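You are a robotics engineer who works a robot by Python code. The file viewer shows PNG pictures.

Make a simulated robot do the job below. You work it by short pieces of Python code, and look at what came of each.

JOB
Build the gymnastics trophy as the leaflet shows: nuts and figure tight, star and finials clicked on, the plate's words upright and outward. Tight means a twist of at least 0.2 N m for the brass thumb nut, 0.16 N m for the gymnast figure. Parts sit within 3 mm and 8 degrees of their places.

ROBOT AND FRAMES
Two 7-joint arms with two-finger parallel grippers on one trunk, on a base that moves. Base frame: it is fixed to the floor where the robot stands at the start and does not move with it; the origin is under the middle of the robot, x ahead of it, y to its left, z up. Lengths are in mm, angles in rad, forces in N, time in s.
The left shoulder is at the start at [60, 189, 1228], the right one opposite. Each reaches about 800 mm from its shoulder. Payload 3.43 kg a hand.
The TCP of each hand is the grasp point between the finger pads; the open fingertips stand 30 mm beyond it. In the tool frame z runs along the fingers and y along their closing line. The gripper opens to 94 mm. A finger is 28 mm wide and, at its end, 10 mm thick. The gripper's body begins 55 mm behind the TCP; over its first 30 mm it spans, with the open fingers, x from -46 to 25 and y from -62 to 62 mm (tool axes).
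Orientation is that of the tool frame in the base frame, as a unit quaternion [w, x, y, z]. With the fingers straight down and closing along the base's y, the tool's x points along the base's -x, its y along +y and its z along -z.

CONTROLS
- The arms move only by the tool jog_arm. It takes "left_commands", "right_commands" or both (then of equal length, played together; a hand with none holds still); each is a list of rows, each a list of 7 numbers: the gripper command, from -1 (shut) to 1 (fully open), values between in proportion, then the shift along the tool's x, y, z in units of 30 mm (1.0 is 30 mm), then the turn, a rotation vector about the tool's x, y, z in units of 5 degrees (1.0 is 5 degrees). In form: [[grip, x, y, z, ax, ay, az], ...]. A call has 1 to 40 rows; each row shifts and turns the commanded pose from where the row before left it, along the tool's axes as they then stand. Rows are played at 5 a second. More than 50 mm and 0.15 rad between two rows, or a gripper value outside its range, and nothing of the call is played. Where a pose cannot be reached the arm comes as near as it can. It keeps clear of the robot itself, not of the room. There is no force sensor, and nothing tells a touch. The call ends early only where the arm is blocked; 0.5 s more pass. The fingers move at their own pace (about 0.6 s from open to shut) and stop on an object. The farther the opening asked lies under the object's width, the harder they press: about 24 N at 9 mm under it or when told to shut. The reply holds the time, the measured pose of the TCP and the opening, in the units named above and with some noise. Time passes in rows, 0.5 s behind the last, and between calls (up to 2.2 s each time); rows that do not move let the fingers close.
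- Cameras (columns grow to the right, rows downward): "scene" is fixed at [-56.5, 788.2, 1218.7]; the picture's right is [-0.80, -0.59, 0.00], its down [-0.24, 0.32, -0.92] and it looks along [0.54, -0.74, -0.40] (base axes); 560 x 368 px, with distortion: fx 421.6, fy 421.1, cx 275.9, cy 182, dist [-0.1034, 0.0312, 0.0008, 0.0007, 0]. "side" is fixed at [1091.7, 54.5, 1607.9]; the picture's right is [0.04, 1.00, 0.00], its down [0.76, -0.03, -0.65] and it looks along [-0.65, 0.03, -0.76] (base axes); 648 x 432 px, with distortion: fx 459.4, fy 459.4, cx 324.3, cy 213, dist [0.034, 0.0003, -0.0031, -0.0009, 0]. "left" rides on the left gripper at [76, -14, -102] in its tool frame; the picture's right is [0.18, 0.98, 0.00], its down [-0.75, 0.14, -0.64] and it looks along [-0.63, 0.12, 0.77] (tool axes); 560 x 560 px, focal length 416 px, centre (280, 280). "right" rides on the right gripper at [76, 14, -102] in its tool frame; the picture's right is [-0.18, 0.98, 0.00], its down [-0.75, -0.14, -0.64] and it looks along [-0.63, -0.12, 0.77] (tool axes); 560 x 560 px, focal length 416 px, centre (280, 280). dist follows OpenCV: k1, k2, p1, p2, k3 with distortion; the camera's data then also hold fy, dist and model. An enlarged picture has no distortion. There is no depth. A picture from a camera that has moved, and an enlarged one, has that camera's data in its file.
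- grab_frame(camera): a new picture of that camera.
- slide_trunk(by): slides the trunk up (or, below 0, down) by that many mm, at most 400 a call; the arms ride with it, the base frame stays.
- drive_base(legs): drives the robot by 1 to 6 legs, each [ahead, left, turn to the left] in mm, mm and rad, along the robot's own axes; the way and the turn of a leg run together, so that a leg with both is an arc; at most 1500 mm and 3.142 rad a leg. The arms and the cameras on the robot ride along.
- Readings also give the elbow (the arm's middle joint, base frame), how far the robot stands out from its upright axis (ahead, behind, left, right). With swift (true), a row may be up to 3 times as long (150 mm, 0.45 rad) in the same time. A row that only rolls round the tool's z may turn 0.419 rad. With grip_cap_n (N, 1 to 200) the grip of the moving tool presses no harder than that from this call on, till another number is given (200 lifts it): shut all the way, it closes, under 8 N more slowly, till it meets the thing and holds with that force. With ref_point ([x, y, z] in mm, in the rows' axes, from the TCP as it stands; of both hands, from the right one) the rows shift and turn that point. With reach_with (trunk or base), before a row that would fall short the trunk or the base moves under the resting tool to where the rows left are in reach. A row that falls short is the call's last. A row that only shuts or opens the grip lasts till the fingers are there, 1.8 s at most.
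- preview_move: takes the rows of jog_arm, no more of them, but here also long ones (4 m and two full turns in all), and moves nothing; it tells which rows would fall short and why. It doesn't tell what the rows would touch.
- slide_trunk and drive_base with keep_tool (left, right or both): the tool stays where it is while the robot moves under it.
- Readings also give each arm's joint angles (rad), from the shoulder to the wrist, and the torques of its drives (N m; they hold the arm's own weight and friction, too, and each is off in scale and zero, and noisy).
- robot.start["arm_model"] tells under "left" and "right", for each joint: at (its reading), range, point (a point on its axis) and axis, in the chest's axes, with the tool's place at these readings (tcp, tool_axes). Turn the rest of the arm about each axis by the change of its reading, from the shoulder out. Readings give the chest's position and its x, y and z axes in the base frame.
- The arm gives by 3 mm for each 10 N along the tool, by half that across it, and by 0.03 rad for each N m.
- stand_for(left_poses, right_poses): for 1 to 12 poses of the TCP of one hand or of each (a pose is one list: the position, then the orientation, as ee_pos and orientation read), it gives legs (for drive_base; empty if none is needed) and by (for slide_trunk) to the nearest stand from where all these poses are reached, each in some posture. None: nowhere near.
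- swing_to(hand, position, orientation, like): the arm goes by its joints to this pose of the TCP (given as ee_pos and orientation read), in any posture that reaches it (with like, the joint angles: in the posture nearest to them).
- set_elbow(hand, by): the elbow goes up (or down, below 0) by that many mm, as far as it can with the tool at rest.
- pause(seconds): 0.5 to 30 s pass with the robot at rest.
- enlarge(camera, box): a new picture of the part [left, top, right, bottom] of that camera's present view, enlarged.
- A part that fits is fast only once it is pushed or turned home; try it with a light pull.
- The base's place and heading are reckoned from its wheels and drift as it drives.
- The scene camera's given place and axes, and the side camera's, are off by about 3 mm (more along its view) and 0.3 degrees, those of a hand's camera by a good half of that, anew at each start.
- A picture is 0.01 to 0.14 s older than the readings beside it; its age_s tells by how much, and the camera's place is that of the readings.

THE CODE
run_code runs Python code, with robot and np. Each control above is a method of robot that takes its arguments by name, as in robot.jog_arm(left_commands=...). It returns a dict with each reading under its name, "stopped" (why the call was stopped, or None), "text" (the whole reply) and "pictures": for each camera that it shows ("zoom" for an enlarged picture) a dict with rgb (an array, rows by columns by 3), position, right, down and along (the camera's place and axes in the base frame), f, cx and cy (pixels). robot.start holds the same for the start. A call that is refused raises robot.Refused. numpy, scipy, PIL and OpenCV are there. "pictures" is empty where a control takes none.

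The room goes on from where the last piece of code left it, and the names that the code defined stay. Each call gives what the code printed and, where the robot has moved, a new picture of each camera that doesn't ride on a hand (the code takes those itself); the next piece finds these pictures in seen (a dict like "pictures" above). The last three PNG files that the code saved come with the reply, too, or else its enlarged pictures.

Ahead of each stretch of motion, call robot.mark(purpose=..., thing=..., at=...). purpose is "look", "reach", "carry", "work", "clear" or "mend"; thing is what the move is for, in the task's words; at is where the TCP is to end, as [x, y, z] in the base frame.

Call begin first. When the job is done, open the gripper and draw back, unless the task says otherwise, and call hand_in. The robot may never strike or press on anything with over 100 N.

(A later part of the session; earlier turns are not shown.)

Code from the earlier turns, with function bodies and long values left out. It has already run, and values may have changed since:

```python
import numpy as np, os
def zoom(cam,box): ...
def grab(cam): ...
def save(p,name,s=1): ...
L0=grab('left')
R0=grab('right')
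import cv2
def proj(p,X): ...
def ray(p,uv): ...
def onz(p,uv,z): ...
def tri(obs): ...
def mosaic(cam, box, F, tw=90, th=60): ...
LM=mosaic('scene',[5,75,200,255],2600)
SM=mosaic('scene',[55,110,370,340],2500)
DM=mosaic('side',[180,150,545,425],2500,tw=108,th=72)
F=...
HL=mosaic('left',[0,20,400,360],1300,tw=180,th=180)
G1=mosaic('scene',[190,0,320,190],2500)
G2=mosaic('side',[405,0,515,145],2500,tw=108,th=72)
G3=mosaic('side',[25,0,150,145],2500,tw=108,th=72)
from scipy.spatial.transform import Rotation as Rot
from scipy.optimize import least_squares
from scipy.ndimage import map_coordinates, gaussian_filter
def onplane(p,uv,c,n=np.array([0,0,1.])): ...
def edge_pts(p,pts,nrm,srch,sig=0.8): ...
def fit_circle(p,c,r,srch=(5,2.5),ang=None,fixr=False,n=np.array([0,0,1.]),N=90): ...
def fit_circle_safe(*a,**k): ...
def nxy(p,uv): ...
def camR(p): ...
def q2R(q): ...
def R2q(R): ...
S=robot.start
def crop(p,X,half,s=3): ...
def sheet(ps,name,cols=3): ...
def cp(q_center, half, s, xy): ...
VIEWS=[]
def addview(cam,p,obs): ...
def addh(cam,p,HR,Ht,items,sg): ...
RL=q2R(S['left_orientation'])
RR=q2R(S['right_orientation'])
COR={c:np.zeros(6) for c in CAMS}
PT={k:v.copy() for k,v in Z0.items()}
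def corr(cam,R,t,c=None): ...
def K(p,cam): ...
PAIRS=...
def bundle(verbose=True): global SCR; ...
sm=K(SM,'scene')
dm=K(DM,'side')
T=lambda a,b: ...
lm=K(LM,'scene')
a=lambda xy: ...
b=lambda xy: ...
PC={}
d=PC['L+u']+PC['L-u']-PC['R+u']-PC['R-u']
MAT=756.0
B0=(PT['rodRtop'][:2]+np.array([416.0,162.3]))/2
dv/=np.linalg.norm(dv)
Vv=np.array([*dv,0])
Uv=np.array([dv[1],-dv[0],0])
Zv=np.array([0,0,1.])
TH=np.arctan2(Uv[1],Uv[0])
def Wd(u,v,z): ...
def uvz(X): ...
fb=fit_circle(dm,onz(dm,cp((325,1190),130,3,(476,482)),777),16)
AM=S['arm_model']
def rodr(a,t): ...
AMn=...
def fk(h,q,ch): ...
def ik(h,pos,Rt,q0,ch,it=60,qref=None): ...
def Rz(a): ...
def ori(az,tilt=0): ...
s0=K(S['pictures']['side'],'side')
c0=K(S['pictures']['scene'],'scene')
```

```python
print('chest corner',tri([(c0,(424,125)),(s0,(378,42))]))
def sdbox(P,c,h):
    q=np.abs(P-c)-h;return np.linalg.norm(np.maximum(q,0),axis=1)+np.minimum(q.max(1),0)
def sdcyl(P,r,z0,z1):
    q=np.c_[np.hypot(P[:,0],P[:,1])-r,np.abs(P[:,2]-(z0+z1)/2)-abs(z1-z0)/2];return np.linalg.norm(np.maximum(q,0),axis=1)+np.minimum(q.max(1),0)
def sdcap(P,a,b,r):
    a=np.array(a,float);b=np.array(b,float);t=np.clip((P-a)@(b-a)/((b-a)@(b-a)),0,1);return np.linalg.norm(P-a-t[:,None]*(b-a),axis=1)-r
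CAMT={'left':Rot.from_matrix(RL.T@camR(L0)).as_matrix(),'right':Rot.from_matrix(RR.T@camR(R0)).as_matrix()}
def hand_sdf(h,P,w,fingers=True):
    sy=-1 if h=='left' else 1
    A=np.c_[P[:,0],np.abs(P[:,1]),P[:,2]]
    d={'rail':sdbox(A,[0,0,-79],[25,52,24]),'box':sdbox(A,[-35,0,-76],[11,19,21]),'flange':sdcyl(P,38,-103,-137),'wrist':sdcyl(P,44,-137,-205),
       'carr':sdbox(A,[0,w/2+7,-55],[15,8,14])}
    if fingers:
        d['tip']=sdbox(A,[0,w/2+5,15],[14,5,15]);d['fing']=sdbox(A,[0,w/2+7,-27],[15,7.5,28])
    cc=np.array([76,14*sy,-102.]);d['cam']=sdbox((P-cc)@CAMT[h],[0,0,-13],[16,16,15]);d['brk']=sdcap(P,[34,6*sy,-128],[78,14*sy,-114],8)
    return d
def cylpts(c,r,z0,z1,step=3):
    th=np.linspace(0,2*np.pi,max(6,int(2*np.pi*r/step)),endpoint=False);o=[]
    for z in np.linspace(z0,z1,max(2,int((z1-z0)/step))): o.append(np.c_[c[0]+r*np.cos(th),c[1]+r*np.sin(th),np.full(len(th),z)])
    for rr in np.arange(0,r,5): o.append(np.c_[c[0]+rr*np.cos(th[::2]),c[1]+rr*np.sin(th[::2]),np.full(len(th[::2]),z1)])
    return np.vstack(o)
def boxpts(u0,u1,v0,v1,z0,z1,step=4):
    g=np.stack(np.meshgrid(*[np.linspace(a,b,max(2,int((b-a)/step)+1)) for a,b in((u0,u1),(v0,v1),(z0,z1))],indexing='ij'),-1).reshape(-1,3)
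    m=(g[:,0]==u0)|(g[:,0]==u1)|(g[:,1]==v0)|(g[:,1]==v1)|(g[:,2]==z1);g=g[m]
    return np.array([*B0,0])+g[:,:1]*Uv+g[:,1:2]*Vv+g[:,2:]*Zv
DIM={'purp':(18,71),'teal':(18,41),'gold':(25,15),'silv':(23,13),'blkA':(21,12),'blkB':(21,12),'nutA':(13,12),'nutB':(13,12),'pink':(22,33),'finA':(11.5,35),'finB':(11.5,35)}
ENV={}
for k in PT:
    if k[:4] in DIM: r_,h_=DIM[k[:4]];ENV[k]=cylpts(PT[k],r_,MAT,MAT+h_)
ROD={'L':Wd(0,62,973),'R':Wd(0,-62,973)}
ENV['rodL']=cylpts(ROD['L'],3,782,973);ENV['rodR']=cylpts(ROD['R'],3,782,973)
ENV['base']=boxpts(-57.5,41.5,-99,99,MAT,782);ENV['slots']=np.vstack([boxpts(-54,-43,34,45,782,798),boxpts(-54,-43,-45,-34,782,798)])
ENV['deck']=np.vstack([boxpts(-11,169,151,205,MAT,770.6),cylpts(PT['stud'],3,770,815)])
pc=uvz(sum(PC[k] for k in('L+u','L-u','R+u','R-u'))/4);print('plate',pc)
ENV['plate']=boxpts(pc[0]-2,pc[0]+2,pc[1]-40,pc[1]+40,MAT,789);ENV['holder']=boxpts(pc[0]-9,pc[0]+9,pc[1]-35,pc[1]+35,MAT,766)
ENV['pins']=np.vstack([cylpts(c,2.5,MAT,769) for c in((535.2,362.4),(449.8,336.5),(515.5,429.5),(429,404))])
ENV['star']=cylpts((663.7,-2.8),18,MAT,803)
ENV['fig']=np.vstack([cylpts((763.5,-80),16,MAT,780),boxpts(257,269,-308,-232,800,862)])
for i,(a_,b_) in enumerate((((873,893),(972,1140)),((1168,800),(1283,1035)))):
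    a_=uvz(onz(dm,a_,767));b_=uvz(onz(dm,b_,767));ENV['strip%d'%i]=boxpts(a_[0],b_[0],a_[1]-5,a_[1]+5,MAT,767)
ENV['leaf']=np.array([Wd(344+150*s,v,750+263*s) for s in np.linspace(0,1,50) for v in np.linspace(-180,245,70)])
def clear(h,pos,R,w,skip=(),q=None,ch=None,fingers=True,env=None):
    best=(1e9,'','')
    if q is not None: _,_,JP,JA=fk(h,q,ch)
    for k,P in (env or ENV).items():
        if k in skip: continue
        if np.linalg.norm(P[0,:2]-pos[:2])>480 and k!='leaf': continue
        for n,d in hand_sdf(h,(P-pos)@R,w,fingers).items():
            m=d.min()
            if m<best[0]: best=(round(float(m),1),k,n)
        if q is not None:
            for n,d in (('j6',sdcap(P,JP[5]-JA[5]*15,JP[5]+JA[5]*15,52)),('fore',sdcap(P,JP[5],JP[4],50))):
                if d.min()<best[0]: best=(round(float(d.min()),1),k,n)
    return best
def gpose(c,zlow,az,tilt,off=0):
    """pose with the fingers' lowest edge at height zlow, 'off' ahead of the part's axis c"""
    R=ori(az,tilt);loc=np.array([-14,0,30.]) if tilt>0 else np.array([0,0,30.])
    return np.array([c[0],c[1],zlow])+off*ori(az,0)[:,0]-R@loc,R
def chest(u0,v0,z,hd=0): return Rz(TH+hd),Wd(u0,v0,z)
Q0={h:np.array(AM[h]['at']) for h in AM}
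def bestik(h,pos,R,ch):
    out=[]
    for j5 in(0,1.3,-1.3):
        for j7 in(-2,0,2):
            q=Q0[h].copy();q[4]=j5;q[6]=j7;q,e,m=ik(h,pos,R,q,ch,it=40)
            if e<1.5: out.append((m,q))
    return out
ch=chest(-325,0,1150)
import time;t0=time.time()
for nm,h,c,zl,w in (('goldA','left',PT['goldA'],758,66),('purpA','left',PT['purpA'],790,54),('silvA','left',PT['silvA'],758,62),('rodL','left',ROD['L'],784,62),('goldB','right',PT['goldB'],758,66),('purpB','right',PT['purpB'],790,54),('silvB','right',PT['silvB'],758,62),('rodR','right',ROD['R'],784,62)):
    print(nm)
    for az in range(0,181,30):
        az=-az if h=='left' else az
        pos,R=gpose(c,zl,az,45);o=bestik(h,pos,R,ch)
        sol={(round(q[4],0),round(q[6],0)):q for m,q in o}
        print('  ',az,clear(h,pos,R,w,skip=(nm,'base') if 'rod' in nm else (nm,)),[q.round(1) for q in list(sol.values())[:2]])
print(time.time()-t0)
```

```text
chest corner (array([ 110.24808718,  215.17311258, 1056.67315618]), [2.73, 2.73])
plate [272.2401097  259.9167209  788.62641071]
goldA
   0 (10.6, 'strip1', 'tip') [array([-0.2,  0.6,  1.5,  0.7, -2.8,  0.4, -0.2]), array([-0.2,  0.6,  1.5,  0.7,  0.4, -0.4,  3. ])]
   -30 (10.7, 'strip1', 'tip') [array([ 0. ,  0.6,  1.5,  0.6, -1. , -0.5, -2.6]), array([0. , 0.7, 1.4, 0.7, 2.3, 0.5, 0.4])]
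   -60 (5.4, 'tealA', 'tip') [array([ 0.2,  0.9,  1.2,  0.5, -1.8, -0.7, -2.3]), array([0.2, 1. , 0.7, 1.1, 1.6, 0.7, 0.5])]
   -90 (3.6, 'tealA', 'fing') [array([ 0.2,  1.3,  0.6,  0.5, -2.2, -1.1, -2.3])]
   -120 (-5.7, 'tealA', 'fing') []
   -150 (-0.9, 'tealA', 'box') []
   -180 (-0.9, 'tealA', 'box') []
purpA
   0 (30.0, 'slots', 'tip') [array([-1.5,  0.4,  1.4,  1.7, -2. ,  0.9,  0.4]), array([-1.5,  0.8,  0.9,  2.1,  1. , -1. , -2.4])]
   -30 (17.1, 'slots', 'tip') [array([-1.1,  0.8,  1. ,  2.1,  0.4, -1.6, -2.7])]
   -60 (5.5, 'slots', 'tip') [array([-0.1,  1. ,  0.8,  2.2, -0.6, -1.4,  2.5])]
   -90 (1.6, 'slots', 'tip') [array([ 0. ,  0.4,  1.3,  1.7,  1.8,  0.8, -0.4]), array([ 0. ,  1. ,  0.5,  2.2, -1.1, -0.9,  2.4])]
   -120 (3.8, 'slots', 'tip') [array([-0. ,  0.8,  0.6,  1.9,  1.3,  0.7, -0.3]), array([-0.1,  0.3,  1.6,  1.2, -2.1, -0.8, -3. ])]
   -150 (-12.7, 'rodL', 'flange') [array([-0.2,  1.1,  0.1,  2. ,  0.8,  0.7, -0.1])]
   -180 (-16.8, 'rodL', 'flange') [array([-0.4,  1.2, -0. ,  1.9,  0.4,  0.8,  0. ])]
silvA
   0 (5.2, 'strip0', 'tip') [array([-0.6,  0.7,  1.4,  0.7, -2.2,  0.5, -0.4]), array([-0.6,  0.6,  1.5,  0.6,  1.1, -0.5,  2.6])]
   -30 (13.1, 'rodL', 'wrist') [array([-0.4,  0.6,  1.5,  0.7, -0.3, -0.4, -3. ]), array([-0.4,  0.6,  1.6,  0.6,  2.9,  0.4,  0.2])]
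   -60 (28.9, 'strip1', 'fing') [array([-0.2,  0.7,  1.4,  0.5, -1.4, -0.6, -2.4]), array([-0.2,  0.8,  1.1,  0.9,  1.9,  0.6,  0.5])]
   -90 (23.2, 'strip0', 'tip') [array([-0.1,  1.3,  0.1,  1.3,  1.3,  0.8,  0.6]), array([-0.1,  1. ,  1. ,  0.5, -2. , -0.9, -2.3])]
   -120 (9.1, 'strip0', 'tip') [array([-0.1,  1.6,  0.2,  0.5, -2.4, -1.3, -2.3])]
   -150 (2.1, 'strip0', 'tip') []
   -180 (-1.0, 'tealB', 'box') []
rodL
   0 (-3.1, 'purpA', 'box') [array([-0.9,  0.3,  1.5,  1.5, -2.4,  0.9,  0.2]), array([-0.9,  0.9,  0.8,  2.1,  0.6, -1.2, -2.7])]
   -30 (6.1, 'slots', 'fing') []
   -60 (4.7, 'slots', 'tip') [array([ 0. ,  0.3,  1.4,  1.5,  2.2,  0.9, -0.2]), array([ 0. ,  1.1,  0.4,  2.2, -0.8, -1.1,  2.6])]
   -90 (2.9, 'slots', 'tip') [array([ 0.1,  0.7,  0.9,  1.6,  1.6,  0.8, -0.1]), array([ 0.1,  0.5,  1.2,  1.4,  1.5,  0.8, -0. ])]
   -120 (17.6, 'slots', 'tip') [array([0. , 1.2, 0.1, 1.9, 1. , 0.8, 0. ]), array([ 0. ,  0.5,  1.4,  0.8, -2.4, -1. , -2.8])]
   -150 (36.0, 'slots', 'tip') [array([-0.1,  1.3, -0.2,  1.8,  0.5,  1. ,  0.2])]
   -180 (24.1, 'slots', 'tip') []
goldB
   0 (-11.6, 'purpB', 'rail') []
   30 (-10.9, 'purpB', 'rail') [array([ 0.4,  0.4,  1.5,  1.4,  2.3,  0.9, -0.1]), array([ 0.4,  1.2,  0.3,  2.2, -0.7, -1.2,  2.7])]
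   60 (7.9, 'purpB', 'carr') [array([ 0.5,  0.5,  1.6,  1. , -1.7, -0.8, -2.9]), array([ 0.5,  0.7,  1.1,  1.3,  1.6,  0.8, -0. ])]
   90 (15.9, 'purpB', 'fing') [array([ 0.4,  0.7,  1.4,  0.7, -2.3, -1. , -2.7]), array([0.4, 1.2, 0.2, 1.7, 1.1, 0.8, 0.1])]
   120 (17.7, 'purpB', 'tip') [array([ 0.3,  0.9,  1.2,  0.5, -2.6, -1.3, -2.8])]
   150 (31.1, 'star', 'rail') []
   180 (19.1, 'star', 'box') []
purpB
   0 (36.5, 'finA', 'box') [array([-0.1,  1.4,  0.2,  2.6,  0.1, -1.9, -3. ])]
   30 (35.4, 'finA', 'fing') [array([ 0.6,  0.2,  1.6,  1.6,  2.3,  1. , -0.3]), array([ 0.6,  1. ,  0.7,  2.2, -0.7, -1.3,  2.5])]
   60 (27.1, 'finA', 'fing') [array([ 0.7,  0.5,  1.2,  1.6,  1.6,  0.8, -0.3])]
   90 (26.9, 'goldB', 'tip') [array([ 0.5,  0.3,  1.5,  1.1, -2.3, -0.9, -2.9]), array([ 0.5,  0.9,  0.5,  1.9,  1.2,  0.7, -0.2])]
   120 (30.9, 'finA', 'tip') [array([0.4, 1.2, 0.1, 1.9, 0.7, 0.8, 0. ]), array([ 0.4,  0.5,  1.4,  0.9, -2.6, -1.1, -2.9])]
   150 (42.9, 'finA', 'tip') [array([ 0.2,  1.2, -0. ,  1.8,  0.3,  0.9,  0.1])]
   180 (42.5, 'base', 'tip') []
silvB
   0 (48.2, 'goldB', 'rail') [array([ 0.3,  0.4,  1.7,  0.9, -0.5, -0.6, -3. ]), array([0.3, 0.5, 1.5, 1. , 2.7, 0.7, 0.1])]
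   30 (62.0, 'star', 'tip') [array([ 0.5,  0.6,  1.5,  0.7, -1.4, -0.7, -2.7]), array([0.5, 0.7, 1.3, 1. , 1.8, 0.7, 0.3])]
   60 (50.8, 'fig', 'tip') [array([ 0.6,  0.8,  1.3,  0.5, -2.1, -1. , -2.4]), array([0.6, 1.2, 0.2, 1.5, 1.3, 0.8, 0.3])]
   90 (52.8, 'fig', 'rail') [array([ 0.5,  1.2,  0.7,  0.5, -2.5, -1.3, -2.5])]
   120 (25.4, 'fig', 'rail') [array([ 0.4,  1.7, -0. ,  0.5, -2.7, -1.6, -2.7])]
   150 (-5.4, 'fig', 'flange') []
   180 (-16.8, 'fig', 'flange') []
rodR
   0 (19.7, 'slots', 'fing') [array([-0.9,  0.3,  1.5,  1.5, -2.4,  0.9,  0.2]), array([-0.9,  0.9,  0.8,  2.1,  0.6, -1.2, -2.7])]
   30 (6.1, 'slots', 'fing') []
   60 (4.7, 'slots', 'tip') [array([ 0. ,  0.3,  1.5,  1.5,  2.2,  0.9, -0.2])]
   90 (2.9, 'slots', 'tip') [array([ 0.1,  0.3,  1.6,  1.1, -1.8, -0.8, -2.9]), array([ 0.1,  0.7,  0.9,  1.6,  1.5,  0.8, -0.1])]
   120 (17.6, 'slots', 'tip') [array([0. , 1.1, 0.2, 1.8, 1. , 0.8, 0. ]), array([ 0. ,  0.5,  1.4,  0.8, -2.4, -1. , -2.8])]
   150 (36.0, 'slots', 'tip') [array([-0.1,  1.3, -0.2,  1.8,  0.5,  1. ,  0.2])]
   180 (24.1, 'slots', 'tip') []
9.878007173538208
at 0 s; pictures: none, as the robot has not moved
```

```python
for u0,zc in((-310,1228),(-310,1180),(-325,1160)):
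    ch=chest(u0,4,zc);print(u0,zc)
    for nm,h,c,zl,az,t in (('plate','left',Wd(pc[0],pc[1],0),772,90,0),('plate','left',Wd(pc[0],pc[1],0),772,-90,0),('slot','left',Wd(-48.5,0,0),798,90,0),('slot','left',Wd(-48.5,0,0),798,-90,0),('tealA','left',PT['tealA'],775,180,0),('tealB','right',PT['tealB'],775,180,0),('blkB','left',PT['blkB'],758,180,0),('nutB','left',PT['nutB'],758,180,0),
        ('finA','right',PT['finA'],758,180,0),('finB','right',PT['finB'],758,180,0),('fig','right',Wd(263,-270,0),780,90,0),('star','right',(663.7,-2.8),758,83,30),('peg','right',PT['peg'],784,180,30),('peg','right',PT['peg'],784,180,0),('nutL','left',ROD['L'],975,180,0),('nutR','left',ROD['R'],975,180,0),('nutR','right',ROD['R'],975,180,0),('figtop','right',PT['peg'],1025,180,0)):
        pos,R=gpose(c,zl,az,t);q,e,m=ik(h,pos,R,Q0[h],ch,it=80);print('  ',nm,h,az,round(e,1),q.round(2))
```

```text
-310 1228
   plate left 90 0.0 [ 0.13  1.65 -0.05  0.79 -0.    0.76 -1.7 ]
   plate left -90 0.0 [ 0.13  1.65 -0.05  0.79 -0.    0.76  1.44]
   slot left 90 0.0 [-0.76  0.7   0.94  1.55 -0.02 -0.05 -0.79]
   slot left -90 0.0 [-0.76  0.76  0.84  1.63 -0.01 -0.08  2.34]
   tealA left 180 0.0 [-0.11  1.78 -0.13  0.58  0.    0.91  0.11]
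   tealB right 180 17.2 [-0.32  1.82 -0.15  0.51  0.    0.96  0.32]
   blkB left 180 0.0 [ 0.52  0.81  1.08  1.66  0.   -0.41 -0.52]
   nutB left 180 0.0 [ 0.21  1.44  0.16  1.01 -0.    0.53 -0.21]
   finA right 180 0.0 [-0.09  0.88  1.04  1.77  0.   -0.55  0.09]
   finB right 180 0.1 [-0.02  1.89 -0.17  0.48  0.    0.95  0.02]
   fig right 90 0.0 [ 0.16  1.58 -0.03  0.88 -0.    0.71  1.41]
   star right 83 0.0 [0.2  1.44 0.15 1.22 1.   0.64 0.59]
   peg right 180 0.0 [-0.48  1.36  0.05  1.55  0.37  0.69  0.13]
   peg right 180 0.0 [-0.63  0.85  0.79  1.5   0.08  0.01  0.56]
   nutL left 180 0.0 [-0.48  0.28  0.55  2.07  0.    0.25  0.48]
   nutR left 180 0.0 [-0.79  0.47  0.43  1.83  0.    0.42  0.79]
   nutR right 180 0.0 [-0.45  0.27  0.55  2.08  0.    0.24  0.45]
   figtop right 180 0.0 [-0.63  0.3   0.32  2.09  0.    0.44  0.63]
-310 1180
   plate left 90 0.0 [ 0.13  1.47 -0.03  0.96 -0.    0.74 -1.7 ]
   plate left -90 0.0 [ 0.13  1.47 -0.03  0.96 -0.    0.74  1.44]
   slot left 90 0.0 [-0.76  0.52  0.93  1.67  0.05  0.02 -0.87]
   slot left -90 0.0 [-0.76  0.55  0.88  1.71  0.69  0.    1.64]
   tealA left 180 0.0 [-0.11  1.56 -0.08  0.81  0.    0.85  0.11]
   tealB right 180 7.9 [-0.32  1.65 -0.1   0.63  0.    0.96  0.32]
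   blkB left 180 0.0 [ 0.52  0.61  1.07  1.83  0.   -0.37 -0.52]
   nutB left 180 0.0 [ 0.21  1.28  0.19  1.13 -0.    0.54 -0.21]
   finA right 180 0.0 [-0.09  0.67  1.05  1.92  0.   -0.51  0.09]
   finB right 180 0.0 [-0.02  1.61 -0.08  0.78  0.    0.84  0.02]
   fig right 90 0.0 [ 0.16  1.42 -0.01  1.03 -0.    0.71  1.41]
   star right 83 0.0 [0.2  1.28 0.17 1.36 0.99 0.64 0.59]
   peg right 180 0.0 [-0.48  1.22  0.03  1.68  0.36  0.72  0.15]
   peg right 180 0.0 [-0.63  0.75  0.66  1.71  0.03  0.03  0.61]
   nutL left 180 0.0 [-0.48  0.2   0.4   2.15  0.    0.39  0.48]
   nutR left 180 0.0 [-0.79  0.44  0.24  1.94  0.    0.52  0.79]
   nutR right 180 0.0 [-0.45  0.19  0.41  2.16  0.    0.38  0.45]
   figtop right 180 0.0 [-0.63  0.25  0.16  2.15  0.    0.59  0.63]
-325 1160
   plate left 90 0.0 [ 0.12  1.48 -0.06  0.9  -0.    0.83 -1.69]
   plate left -90 0.0 [ 0.12  1.48 -0.06  0.89 -0.    0.83  1.45]
   slot left 90 0.0 [-0.72  0.52  0.83  1.74  0.02  0.06 -0.86]
   slot left -90 0.0 [-0.72  0.64  0.62  1.88  0.7   0.    1.59]
   tealA left 180 0.0 [-0.11  1.59 -0.12  0.71  0.    0.95  0.11]
   tealB right 180 19.6 [-0.32  1.7  -0.33  0.8   0.    0.96  0.32]
   blkB left 180 0.0 [ 0.48  0.53  1.04  1.87  0.   -0.3  -0.48]
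   nutB left 180 0.0 [ 0.21  1.3   0.09  1.15 -0.    0.6  -0.21]
   finA right 180 0.0 [-0.08  0.57  1.04  1.95  0.   -0.42  0.08]
   finB right 180 0.0 [-0.02  1.64 -0.12  0.68  0.    0.94  0.02]
   fig right 90 0.0 [ 0.16  1.42 -0.04  0.97 -0.    0.79  1.41]
   star right 83 0.0 [0.19 1.27 0.1  1.36 0.93 0.67 0.68]
   peg right 180 0.0 [-0.46  1.2  -0.01  1.68  0.32  0.78  0.17]
   peg right 180 0.0 [-0.61  0.73  0.58  1.75  0.01  0.08  0.6 ]
   nutL left 180 0.0 [-0.46  0.22  0.31  2.15  0.    0.47  0.46]
   nutR left 180 0.0 [-0.76  0.46  0.14  1.95  0.    0.6   0.76]
   nutR right 180 0.0 [-0.43  0.21  0.31  2.16  0.    0.46  0.43]
   figtop right 180 0.0 [-0.61  0.27  0.08  2.13  0.    0.67  0.61]
at 0 s; pictures: none, as the robot has not moved
```

```python
robot.mark(purpose='reach',thing='name plate',at=[*map(float,Wd(pc[0],pc[1],802).round(0))])
r=robot.drive_base(legs=[[135,0,0.292]]);print(r['text']);RD=r
for h in('left','right'):
    p=grab(h);Rt=q2R(r[h+'_orientation']);print(h,Rt.T@(p['position']-np.array(r[h+'_ee_pos'])),Rot.from_matrix(CAMT[h].T@Rt.T@camR(p)).as_rotvec())
    save(p,h+'.png',1.5)
```

```text
clock: 1.8
left_ee_pos: [357.5, 444.7, 1010.6]
left_orientation: [-0.002, -0.151, 0.988, 0.0]
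left_width: 93.9
left_joint angles: [0.496, 0.222, 0.672, 1.861, -0.002, 0.387, -0.494]
left_joint torques: [1.0, -8.95, -7.33, -2.35, 0.09, 0.03, 0.02]
left_elbow: [261.1, 349.6, 1456.0]
right_ee_pos: [607.4, -177.6, 1071.4]
right_orientation: [-0.001, -0.152, 0.988, -0.001]
right_width: 93.8
right_joint angles: [0.407, 0.319, 0.358, 1.866, -0.002, 0.6, -0.407]
right_joint torques: [0.57, -11.59, -8.3, -3.37, 0.15, 0.02, -0.02]
right_elbow: [426.5, -160.9, 1479.0]
trunk travel left (down, up): [-800.0, 190.0]
robot x, y, heading: [132.4, 16.5, 0.303]
stands out: [445.0, 252.0, 401.0, 392.0]
chest position: [136.6, 21.0, 1227.0]
chest axes: [[0.954, 0.2998, -0.0027], [-0.2998, 0.954, -0.0003], [0.0025, 0.0011, 1.0]]
left [  78.31963243  -14.8469995  -103.39996026] [ 0.00111498 -0.00087519 -0.00168067]
right [  77.18190943   15.16659975 -102.44968086] [0.00456313 0.00033894 0.00003393]
at 2 s; pictures: scene, side, left.png, right.png
```

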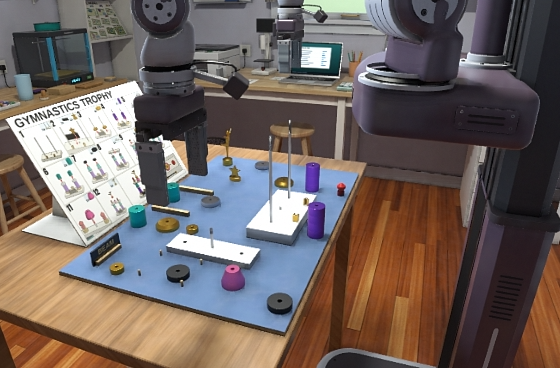

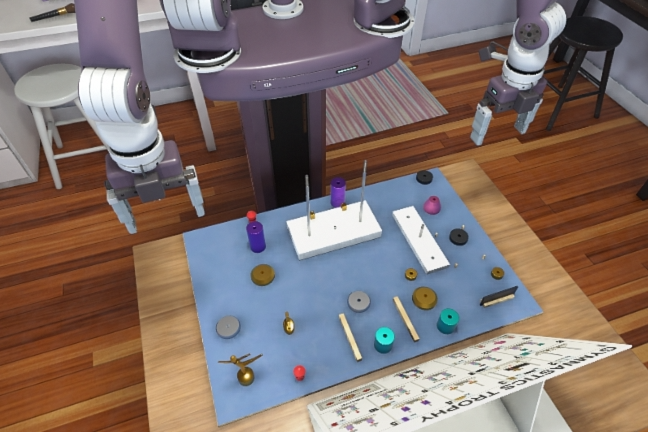

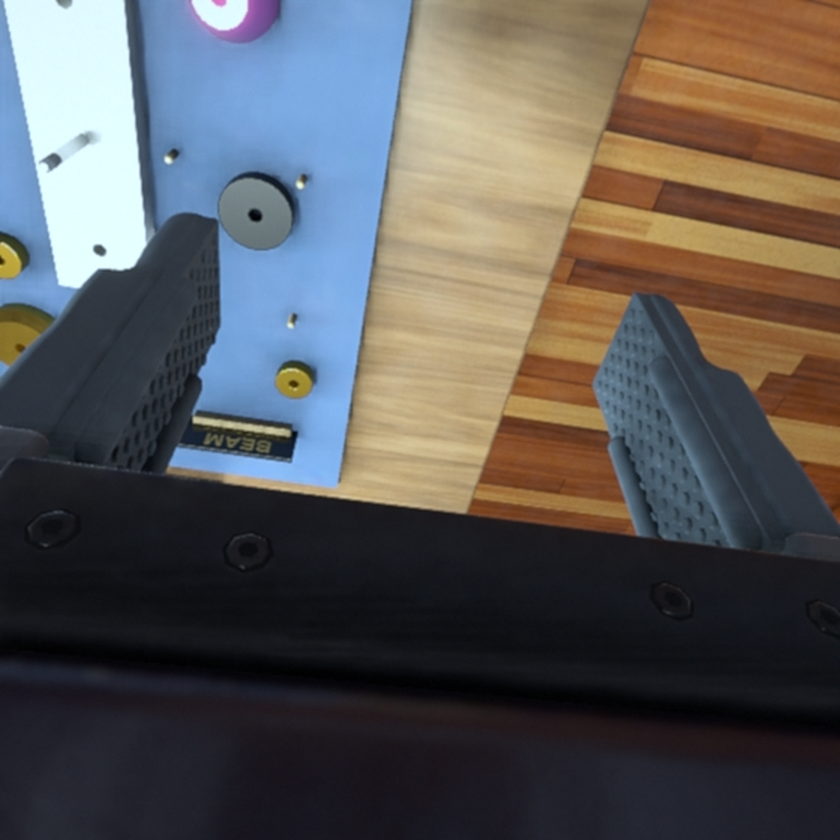

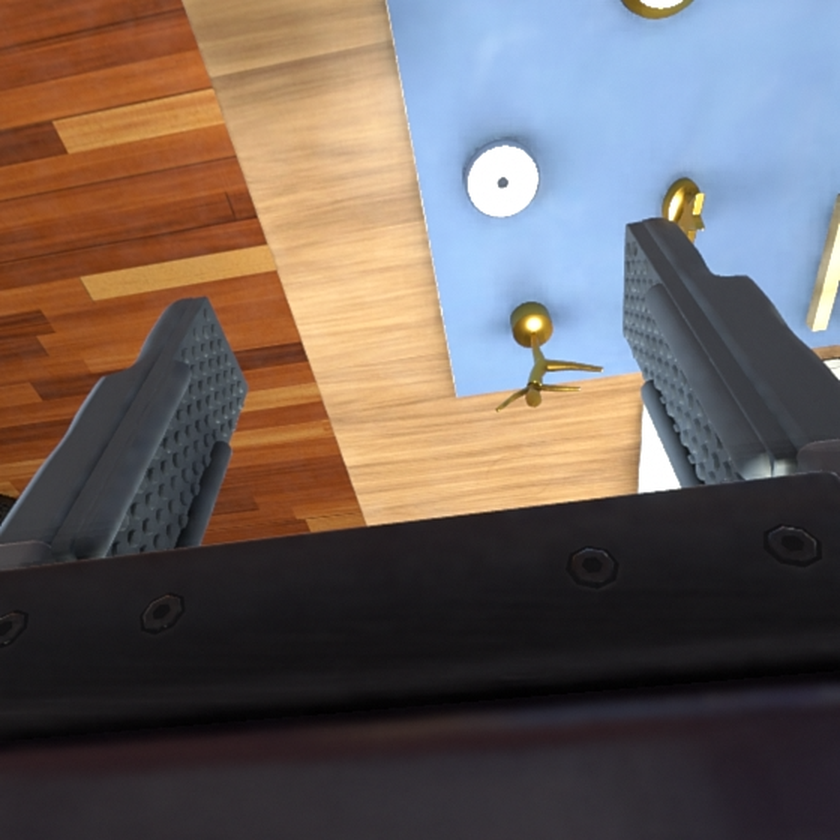

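```python
for i in range(4):
    if i: r=robot.pause(seconds=0.5)
    for h in('left','right'):
        p=grab(h);print(h,r['clock'],r[h+'_ee_pos'],r[h+'_orientation'],p['position'],p['along'],p['right'],r[h+'_joint torques'][6])
print(r['chest position'])
```

```text
left 1.8 [357.5, 444.7, 1010.6] [-0.002, -0.151, 0.988, 0.0] [ 287.6  407.2 1114.3] [ 0.5642  0.3003 -0.769 ] [-0.4699  0.8827 -0.0001] 0.02
right 1.8 [607.4, -177.6, 1071.4] [-0.001, -0.152, 0.988, -0.001] [ 529.4 -186.1 1174. ] [ 0.634   0.0767 -0.7696] [-0.12    0.9928 -0.0001] -0.02
left 2.3 [355.7, 445.1, 1011.1] [-0.002, -0.151, 0.988, 0.0] [ 286.8  407.4 1114.7] [ 0.5658  0.3021 -0.7672] [-0.4701  0.8827  0.0009] 0.04
right 2.3 [605.5, -177.5, 1072.0] [0.0, -0.151, 0.989, 0.0] [ 529.  -187.8 1174.1] [ 0.6353  0.076  -0.7685] [-0.1189  0.9929 -0.0001] 0.02
left 2.8 [355.1, 444.0, 1011.3] [-0.001, -0.151, 0.988, 0.0] [ 286.2  406.6 1114.2] [ 0.5649  0.3033 -0.7674] [-0.4712  0.882   0.0016] 0.07
right 2.8 [604.5, -179.3, 1072.1] [0.0, -0.151, 0.989, 0.0] [ 527.5 -187.2 1173. ] [ 0.6358  0.0764 -0.7681] [-0.1191  0.9929  0.    ] 0.01
left 3.4 [355.1, 444.0, 1011.4] [-0.001, -0.151, 0.988, 0.0] [ 286.2  406.7 1114.2] [ 0.565   0.3033 -0.7674] [-0.4712  0.8821  0.0016] 0.04
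right 3.4 [604.5, -179.3, 1072.1] [0.0, -0.151, 0.989, 0.0] [ 527.5 -187.2 1173. ] [ 0.6358  0.0764 -0.7681] [-0.1192  0.9929  0.    ] -0.01
[137.3, 19.8, 1228.4]
at 3 s; pictures: scene, side
```

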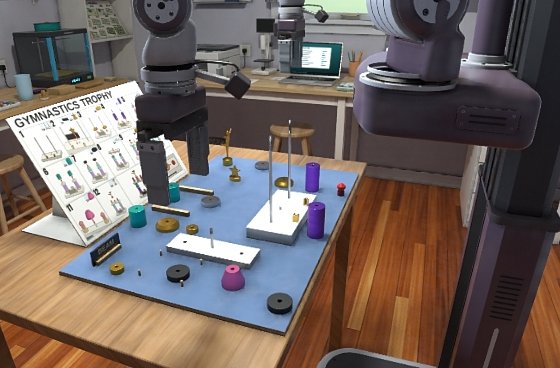

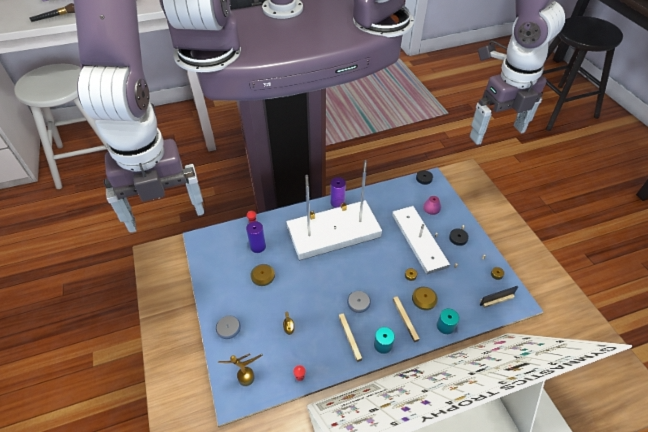

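```python
DD=np.zeros(3)   # odometry -> world: x,y,yaw about the base centre
def o2w(R,t,d=None):
    d=DD if d is None else d;Rd=Rz(d[2]);c=np.array([*B0,0]);return Rd@R,Rd@(np.asarray(t,float)-c)+c+np.array([d[0],d[1],0])
def w2o(R,t):
    Rd=Rz(DD[2]);c=np.array([*B0,0]);return Rd.T@R,Rd.T@(np.asarray(t,float)-c-np.array([DD[0],DD[1],0]))+c
def setpose(p,R,t):
    q=dict(p);q.update(position=np.array(t),right=R[:,0],down=R[:,1],along=R[:,2]);return q
def KW(p,cam):
    R,t=corr(cam,camR(p),np.array(p['position'],float))
    if cam in('left','right'): R,t=o2w(R,t)
    return setpose(p,R,t)
def zoom_at(cam,X,full=None,half=None,rad=None):
    full=full or grab(cam);uv=proj(KW(full,cam),X);H,W=full['rgb'].shape[:2]
    if (X-full['position'])@full['along']<20 or not(4<uv[0]<W-4 and 4<uv[1]<H-4): return None
    hw=W/12 if half is None else half
    if rad: hw=max(hw,rad*full['f']/((X-full['position'])@full['along']))
    hw=min(hw,W/2);hh=hw*H/W
    x=np.clip(uv[0]-hw,0,W-2*hw);y=np.clip(uv[1]-hh,0,H-2*hh)
    return zoom(cam,np.round([x,y,x+2*hw,y+2*hh]))
def find_circ(p,c,circs,srch=3.,n=Zv,ang=None):
    """circs: list of (r,dz). coarse search in the plane, returns centre and score"""
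    img=gaussian_filter(p['rgb'].astype(np.float32),(1.2,1.2,0));gy,gx=np.gradient(img,axis=(0,1))
    e1=np.cross([0,1.,0],n);e1/=np.linalg.norm(e1);e2=np.cross(n,e1)
    th=np.linspace(0,2*np.pi,48,endpoint=False);D=np.cos(th)[:,None]*e1+np.sin(th)[:,None]*e2;Tn=-np.sin(th)[:,None]*e1+np.cos(th)[:,None]*e2
    A=[];N=[]
    for r,dz in circs:
        a=proj(p,c+dz*n+r*D);t=proj(p,c+dz*n+r*D+.01*Tn)-a;t/=np.linalg.norm(t,axis=1)[:,None];A.append(a);N.append(np.c_[t[:,1],-t[:,0]])
    A=np.vstack(A);N=np.vstack(N);sc=p['f']/((c-p['position'])@p['along']);m=srch*sc
    g=np.arange(-m,m+.1,max(.7,m/45));O=np.stack(np.meshgrid(g,g),-1).reshape(-1,2)
    Q=np.round(A[None]+O[:,None]).astype(int);H,W=img.shape[:2];ok=(Q[...,0]>=0)&(Q[...,0]<W)&(Q[...,1]>=0)&(Q[...,1]<H)
    qx=np.clip(Q[...,0],0,W-1);qy=np.clip(Q[...,1],0,H-1)
    v=np.linalg.norm(gx[qy,qx]*N[None,:,:1]+gy[qy,qx]*N[None,:,1:],axis=-1)*ok
    s=np.sqrt(np.minimum(v,12)).mean(1);i=s.argmax()
    return onplane(p,proj(p,c)+O[i],c,n)[0],s[i]
HOLE={'purp':3.65,'teal':3.7,'gold':3.65,'silv':3.65,'blkA':3.7,'blkB':3.7,'nutA':3.3,'nutB':3.3,'pink':3.67,'dh1':3.95,'dh2':3.95}
OUT={'purp':17.9,'teal':17.9,'gold':19.9,'silv':21.9,'blkA':20.9,'blkB':20.9,'nutA':12.75,'nutB':12.75,'pink':11.95}
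def hand_hidden(h,p,X,HP,w):
    P=p['position']+(X-p['position'])*np.linspace(0.0,1,120)[:,None];P=P[np.linalg.norm(P-p['position'],axis=1)>22]
    d=hand_sdf(h,(P-HP[1])@HP[0],w);return min(v.min() for k,v in d.items() if k not in('cam','brk'))<1.5
def draw(p,pts,col=(255,0,0),r=1):
    q=dict(p);q['rgb']=p['rgb'].copy()
    for a in np.atleast_2d(pts): cv2.circle(q['rgb'],(int(round(a[0])),int(round(a[1]))),r,col,-1)
    return q
def measure_hole(cam,k,X,full=None,srch=4.,n=Zv):
    kk=k[:4];z=zoom_at(cam,X,full,rad=OUT.get(kk,6)+6)
    if z is None: return None
    p=KW(z,cam);circs=[(HOLE[kk],0)]+([(OUT[kk],0)] if kk in OUT else [])
    c,s=find_circ(p,X,circs,srch,n);sc=p['f']/((c-p['position'])@p['along'])
    f=fit_circle_safe(p,c,HOLE[kk],srch=(max(2,.5*sc),max(1.5,.3*sc)),n=n)
    if f is None: return None
    f.update(z=z,p=p,score=s);return f
GONE=set()
def handpose(r,h): return o2w(q2R(r[h+'_orientation']),r[h+'_ee_pos'])
def survey(h,r,names=None,srch=4.,show=None,add=True):
    full=grab(h);pw=KW(full,h);obs={};ims=[]
    for k in names or [k for k in PT if k[:4] in HOLE and k not in GONE]:
        if hand_hidden(h,pw,PT[k],handpose(r,h),r[h+'_width']): continue
        f=measure_hole(h,k,PT[k],full,srch)
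        if f is None: continue
        good=f['res']<.12 and abs(f['r']-HOLE[k[:4]])<.35 and f['score']>2 and len(f['E'])>65
        print(' ',k,'d',(f['c']-PT[k])[:2].round(2),'r %.2f res %.2f sc %.1f'%(f['r'],f['res'],f['score']),good)
        ims.append(cv2.resize(draw(f['p'],f['E'])['rgb'],(280,280)))
        if good: obs[k]=(nxy(f['z'],f['uv']),.12/np.linalg.norm(PT[k]-pw['position']))
    v=dict(cam=h,R=camR(full),t=np.array(full['position'],float),obs=obs,odo=True,HR=q2R(r[h+'_orientation']),Ht=np.array(r[h+'_ee_pos']),full=full)
    if add: VIEWS.append(v)
    if show and ims: sheet(ims,show,5)
    return v
vl=survey('left',r,srch=9,show='a.png');vr=survey('right',r,srch=9,show='b.png')
G5=mosaic('scene',[125,60,215,210],2500);G6=mosaic('side',[95,150,205,235],2500,tw=108,th=72);G7=mosaic('side',[455,70,560,140],2500,tw=108,th=72)
sheet([G5,G6,G7],'g.png')
print(G5['rgb'].shape,G6['rgb'].shape,G7['rgb'].shape)
```

```text
blkA d [-1.92  2.63] r 3.94 res 0.04 sc 3.3 False
  nutB d [-2.5   3.38] r 3.42 res 0.04 sc 3.5 True
  dh1 d [-1.76  3.16] r 3.95 res 0.03 sc 3.5 True
  silvB d [-0.62  5.64] r 3.71 res 0.02 sc 3.5 True
(1199, 1017, 3) (708, 1088, 3) (705, 1033, 3)
at 3 s; pictures: a.png, b.png
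```

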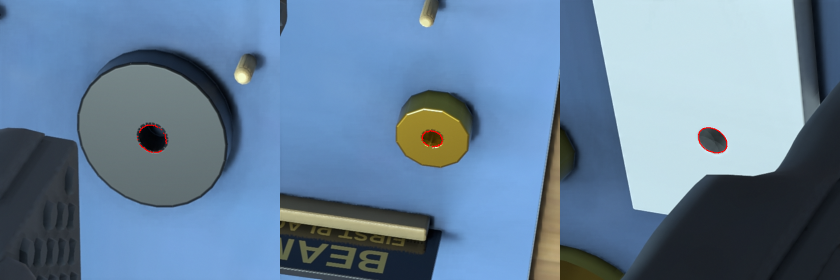

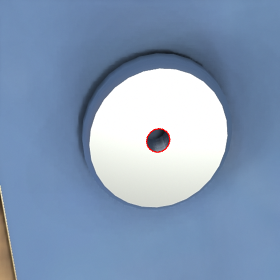

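View /workdir/runs/start0/g.png

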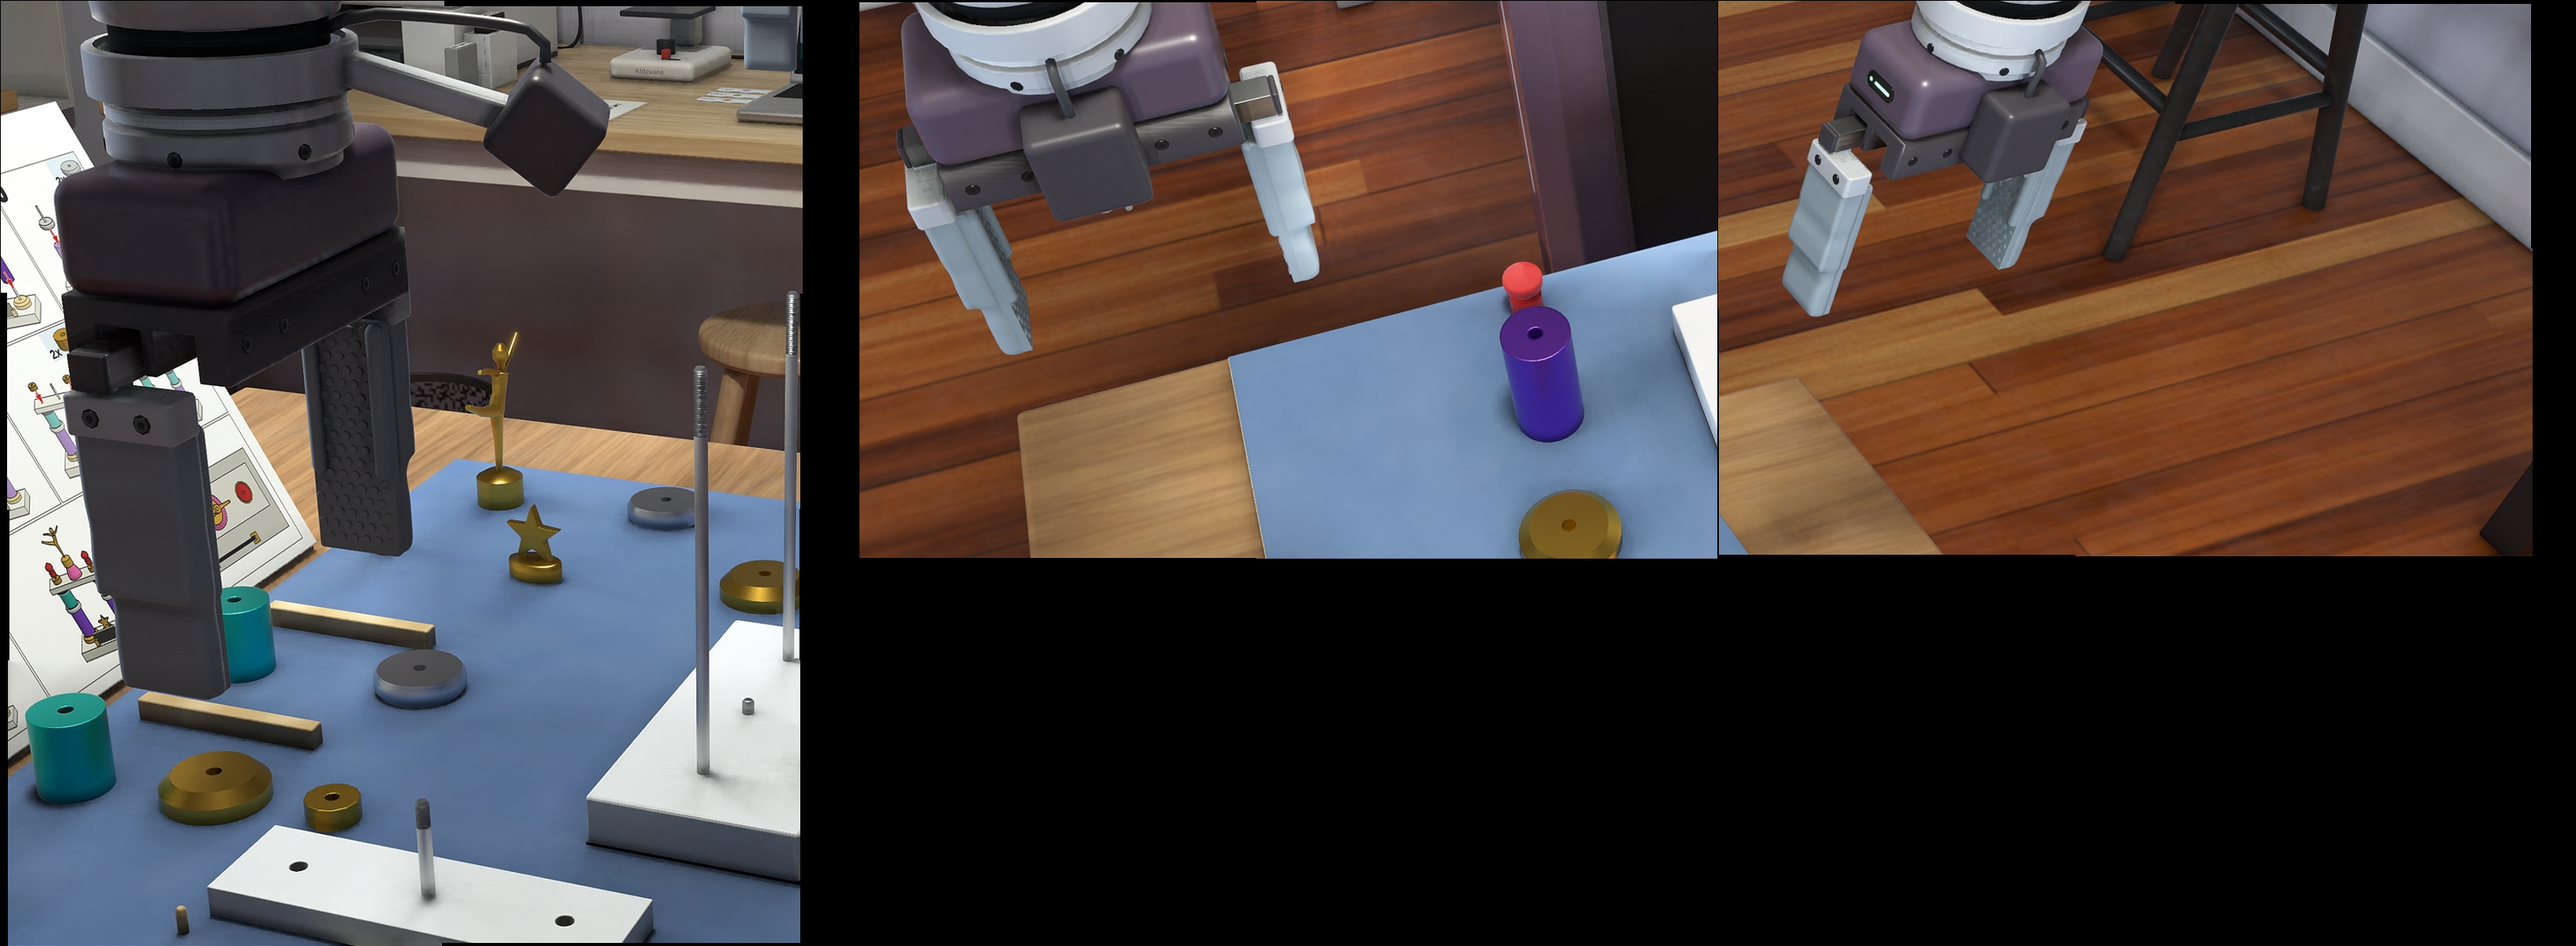

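```python
def up(p,s): q=dict(p);q.update(f=p['f']*s,cx=(p['cx']+.5)*s-.5,cy=(p['cy']+.5)*s-.5);return q
FIX=[v for v in VIEWS if v['cam'] in('scene','side')]
SN=[]  # snapshots of a hand
def snap(h,r,full,obs,odo=True):
    s=dict(h=h,HR=q2R(r[h+'_orientation']),Ht=np.array(r[h+'_ee_pos'],float),CR=camR(full),Ct=np.array(full['position'],float),obs=obs,odo=odo,ext=[],x=np.zeros(6));SN.append(s);return s
def ext(s,cam,p,items,sg):
    for k,uv in items.items(): s['ext'].append((cam,camR(p),np.array(p['position'],float),k,nxy(p,uv),sg/p['f']))
s=snap('left',S,L0,VIEWS[2]['obs'],False)
ext(s,'scene',G1,{('o',1,1):(286,710),('i',1,1):(339,694),('i',1,-1):(455,658),('o',1,-1):(499,644)},1.2)
ext(s,'side',G2,{('o',-1,-1):(265/1.5,801/1.5),('i',-1,-1):(340/1.5,799/1.5),('o',-1,1):(597/1.5,792/1.5)},1)
s=snap('right',S,R0,{},False)
ext(s,'side',G3,{('o',-1,-1):(272/1.5,799/1.5),('i',-1,1):(565/1.5,791/1.5),('o',-1,1):(650/1.5,789/1.5)},1)
f_=1.26708;m=lambda x,y,o=0:(x*f_-o,y*f_)
s=snap('left',r,vl['full'],vl['obs'])
ext(s,'scene',G5,{('o',1,1):m(247,344),('i',1,1):m(285,325),('i',1,-1):m(366,284),('o',1,-1):m(396,268)},1.5)
ext(s,'side',G7,{('o',-1,-1):m(1913,160,2176),('i',-1,-1):m(1947,153,2176),('o',-1,1):m(2065,125,2176)},1.5)
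s=snap('right',r,vr['full'],vr['obs'])
ext(s,'side',G6,{('o',-1,-1):m(972,189,1088),('i',-1,1):m(1162,144,1088),('o',-1,1):m(1215,132,1088)},1.5)
SELF={'left':[(k,nxy(up(L0,1.5),uv)) for k,uv in {('o',1,-1):(52,528),('i',1,-1):(247,550),('i',1,1):(673,599),('o',1,1):(826,615)}.items()]+[(k,nxy(HL,uv)) for k,uv in {('t',1,-1):(455,393),('t',-1,-1):(461,612),('t',1,1):(1324,547),('t',-1,1):(1237,741)}.items()],
 'right':[(k,nxy(up(R0,1.5),uv)) for k,uv in {('o',1,-1):(8,628),('i',1,-1):(161,611),('i',1,1):(593,566),('o',1,1):(793,545),('t',1,-1):(206,297),('t',-1,-1):(248,388),('t',1,1):(626,224),('t',-1,1):(623,333)}.items()]}
CT0={'left':np.array([76.,-14,-102]),'right':np.array([76.,14,-102])}
PAR=dict(scene=COR['scene'].copy(),side=COR['side'].copy(),Mleft=np.zeros(6),Mright=np.zeros(6),Gleft=np.zeros(6),Gright=np.zeros(6),D=np.array([2,-3,0.]),H=np.array([24.4,39.5,21.6,-63,13,47,30.]))
def hf(k,Hh): return np.array([k[1]*Hh[4],k[2]*Hh[5],Hh[6]]) if k[0]=='t' else np.array([k[1]*Hh[0],k[2]*(Hh[1] if k[0]=='o' else Hh[2]),Hh[3]])
def rv(v):
    t=np.linalg.norm(v);return np.eye(3) if t<1e-12 else rodr(v/t,t)
def lg(R): return np.array([R[2,1]-R[1,2],R[0,2]-R[2,0],R[1,0]-R[0,1]])/2
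def mount(h,c): return CAMT[h]@rv(c[:3]),CT0[h]+c[3:]
def snapres(s,x,P,pts,rep=False):
    h=s['h'];Ro=s['HR']@rv(x[:3]);to=s['Ht']+x[3:]
    r=[x[:3]/.002,x[3:]/.6];Rg,tg=mount(h,P['G'+h])
    r+=[lg(s['CR'].T@Ro@Rg)/.0015,(to+Ro@tg-s['Ct'])/.6]
    Rw,tw=o2w(Ro,to,P['D']) if s['odo'] else (Ro,to)
    Rm,tm=mount(h,P['M'+h]);Rc=Rw@Rm;tc=tw+Rw@tm;ee=[]
    for k,(xy,sg) in s['obs'].items():
        Y=(pts[k]-tc)@Rc;e=Y[:2]/Y[2]-xy;r.append(e/sg);ee.append(np.linalg.norm(e)*Y[2])
    for cam,R,t,k,xy,sg in s['ext']:
        R,t=R@rv(P[cam][:3]),t+R@P[cam][3:];Y=(tw+Rw@hf(k,P['H'])-t)@R;e=Y[:2]/Y[2]-xy;r.append(e/sg);ee.append(np.linalg.norm(e)*Y[2])
    if rep: print(h,'dx',x[:3].round(4),x[3:].round(2),'cam',(to+Ro@tg-s['Ct']).round(2),'err',np.round(ee,2))
    return np.concatenate(r),(Rw,tw),(Rc,tc)
def bundle(rep=True):
    global DD
    cnt={}
    for v in FIX+SN:
        for k in v['obs']: cnt[k]=cnt.get(k,0)+1
    names=[k for k in cnt if cnt[k]>1];keys=list(PAR)
    x0=np.concatenate([PAR[k] for k in keys]+[PT[k] for k in names]+[s['x'] for s in SN])
    def un(x):
        P={};i=0
        for k in keys: P[k]=x[i:i+len(PAR[k])];i+=len(PAR[k])
        pts=dict(PT)
        for k in names: pts[k]=x[i:i+3];i+=3
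        return P,pts,x[i:].reshape(-1,6)
    def f(x,rep=False):
        P,pts,xs=un(x);r=[]
        for c in('scene','side'): r+=[P[c][:3]/.0045,P[c][3:]/np.array([2.5,2.5,4.5])]
        for h in('left','right'):
            r+=[(P['M'+h]-P['G'+h])/np.array([.003]*3+[2]*3),P['G'+h]/np.array([.003]*3+[1.5]*3)]
            Rm,tm=mount(h,P['M'+h])
            for k,xy in SELF[h]:
                Y=(hf(k,P['H'])-tm)@Rm;e=Y[:2]/Y[2]-xy;r.append(e/(.004 if k[0]=='t' else .002))
        r+=[P['D']/np.array([8,8,.02]),(P['H'][4:]-[13.5,47,30])/np.array([1,.5,1])]
        for v in FIX:
            c=P[v['cam']];R,t=v['R']@rv(c[:3]),v['t']+v['R']@c[3:];ks=list(v['obs'])
            Y=(np.array([pts[k] for k in ks])-t)@R;r.append(((Y[:,:2]/Y[:,2:]-np.array([v['obs'][k][0] for k in ks]))/np.array([v['obs'][k][1] for k in ks])[:,None]).ravel())
        for s,xx in zip(SN,xs): r.append(snapres(s,xx,P,pts,rep)[0])
        r.append([(pts[a][2]-pts[b][2])/.15 for a,b in PAIRS])
        return np.concatenate(r)
    sol=least_squares(f,x0,loss='soft_l1',f_scale=2,x_scale='jac',max_nfev=30);P,pts,xs=un(sol.x)
    PAR.update(P);PT.update(pts);DD=PAR['D'];COR['scene']=PAR['scene'];COR['side']=PAR['side']
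    for s,xx in zip(SN,xs): s['x']=xx
    if rep: f(sol.x,True);print({k:v.round(4 if k!='H' else 2) for k,v in PAR.items()},'cost',round(sol.cost,1),len(sol.fun)-len(x0))
def KW(p,cam):
    if cam in('scene','side'): return K(p,cam)
    Rg,tg=mount(cam,PAR['G'+cam]);Rm,tm=mount(cam,PAR['M'+cam])
    Ro=camR(p)@Rg.T;to=np.array(p['position'])-Ro@tg;Rw,tw=o2w(Ro,to);return setpose(p,Rw@Rm,tw+Rw@tm)
t0=time.time();bundle();print(time.time()-t0)
for k in('rodRtop','peg','dh1','goldA','silvB'): print(k,PT[k].round(2))
```

```text
left dx [ 0.0006 -0.0008  0.    ] [-0.23  0.15  0.26] cam [ 0.37 -0.18 -0.1 ] err [0.04 0.05 0.03 0.08 0.05 0.05 0.01 0.25 0.38 0.24 0.2  0.2  0.21 0.18 0.11 0.05 0.16 0.15 0.25]
right dx [-0.0008 -0.0008  0.0006] [ 0.01 -0.1   0.09] cam [ 0.04  0.33 -0.44] err [0.17 0.07 0.1 ]
left dx [ 0.0012  0.0003 -0.0011] [-0.08 -0.11  0.36] cam [-0.09  0.33 -0.01] err [0.06 0.03 0.1  0.22 0.13 0.06 0.63 0.11 0.66]
right dx [ 0.0002  0.002  -0.0001] [-0.03  0.19 -0.69] cam [ 0.21 -0.43  0.33] err [0.01 0.11 0.1  0.23]
{'scene': array([ 0.0001,  0.001 ,  0.0018,  1.7256, -0.3471, -0.2774]), 'side': array([ 0.0009, -0.0026,  0.0009, -2.2945, -3.0188, -0.17  ]), 'Mleft': array([ 0.0002, -0.0045, -0.0006, -1.6582,  0.0327,  0.4749]), 'Mright': array([ 0.0019, -0.0031, -0.0057, -1.4381,  0.5767,  1.9126]), 'Gleft': array([ 0.0002,  0.0007,  0.0003,  1.0314, -0.594 , -0.2432]), 'Gright': array([ 0.0013, -0.0004, -0.0017, -0.    ,  0.7562,  0.2327]), 'D': array([ 0.7194, -1.9251, -0.0061]), 'H': array([ 24.27,  39.4 ,  21.72, -63.82,  13.67,  47.74,  29.76])} cost 30.8 157
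4.784069061279297
rodRtop [451.55  43.46 974.04]
peg [433.56 102.78 790.16]
dh1 [517.73 314.07 771.76]
goldA [611.98 280.38 772.01]
silvB [ 660.84 -123.17  769.98]
at 3 s; pictures: none, as the robot has not moved
```

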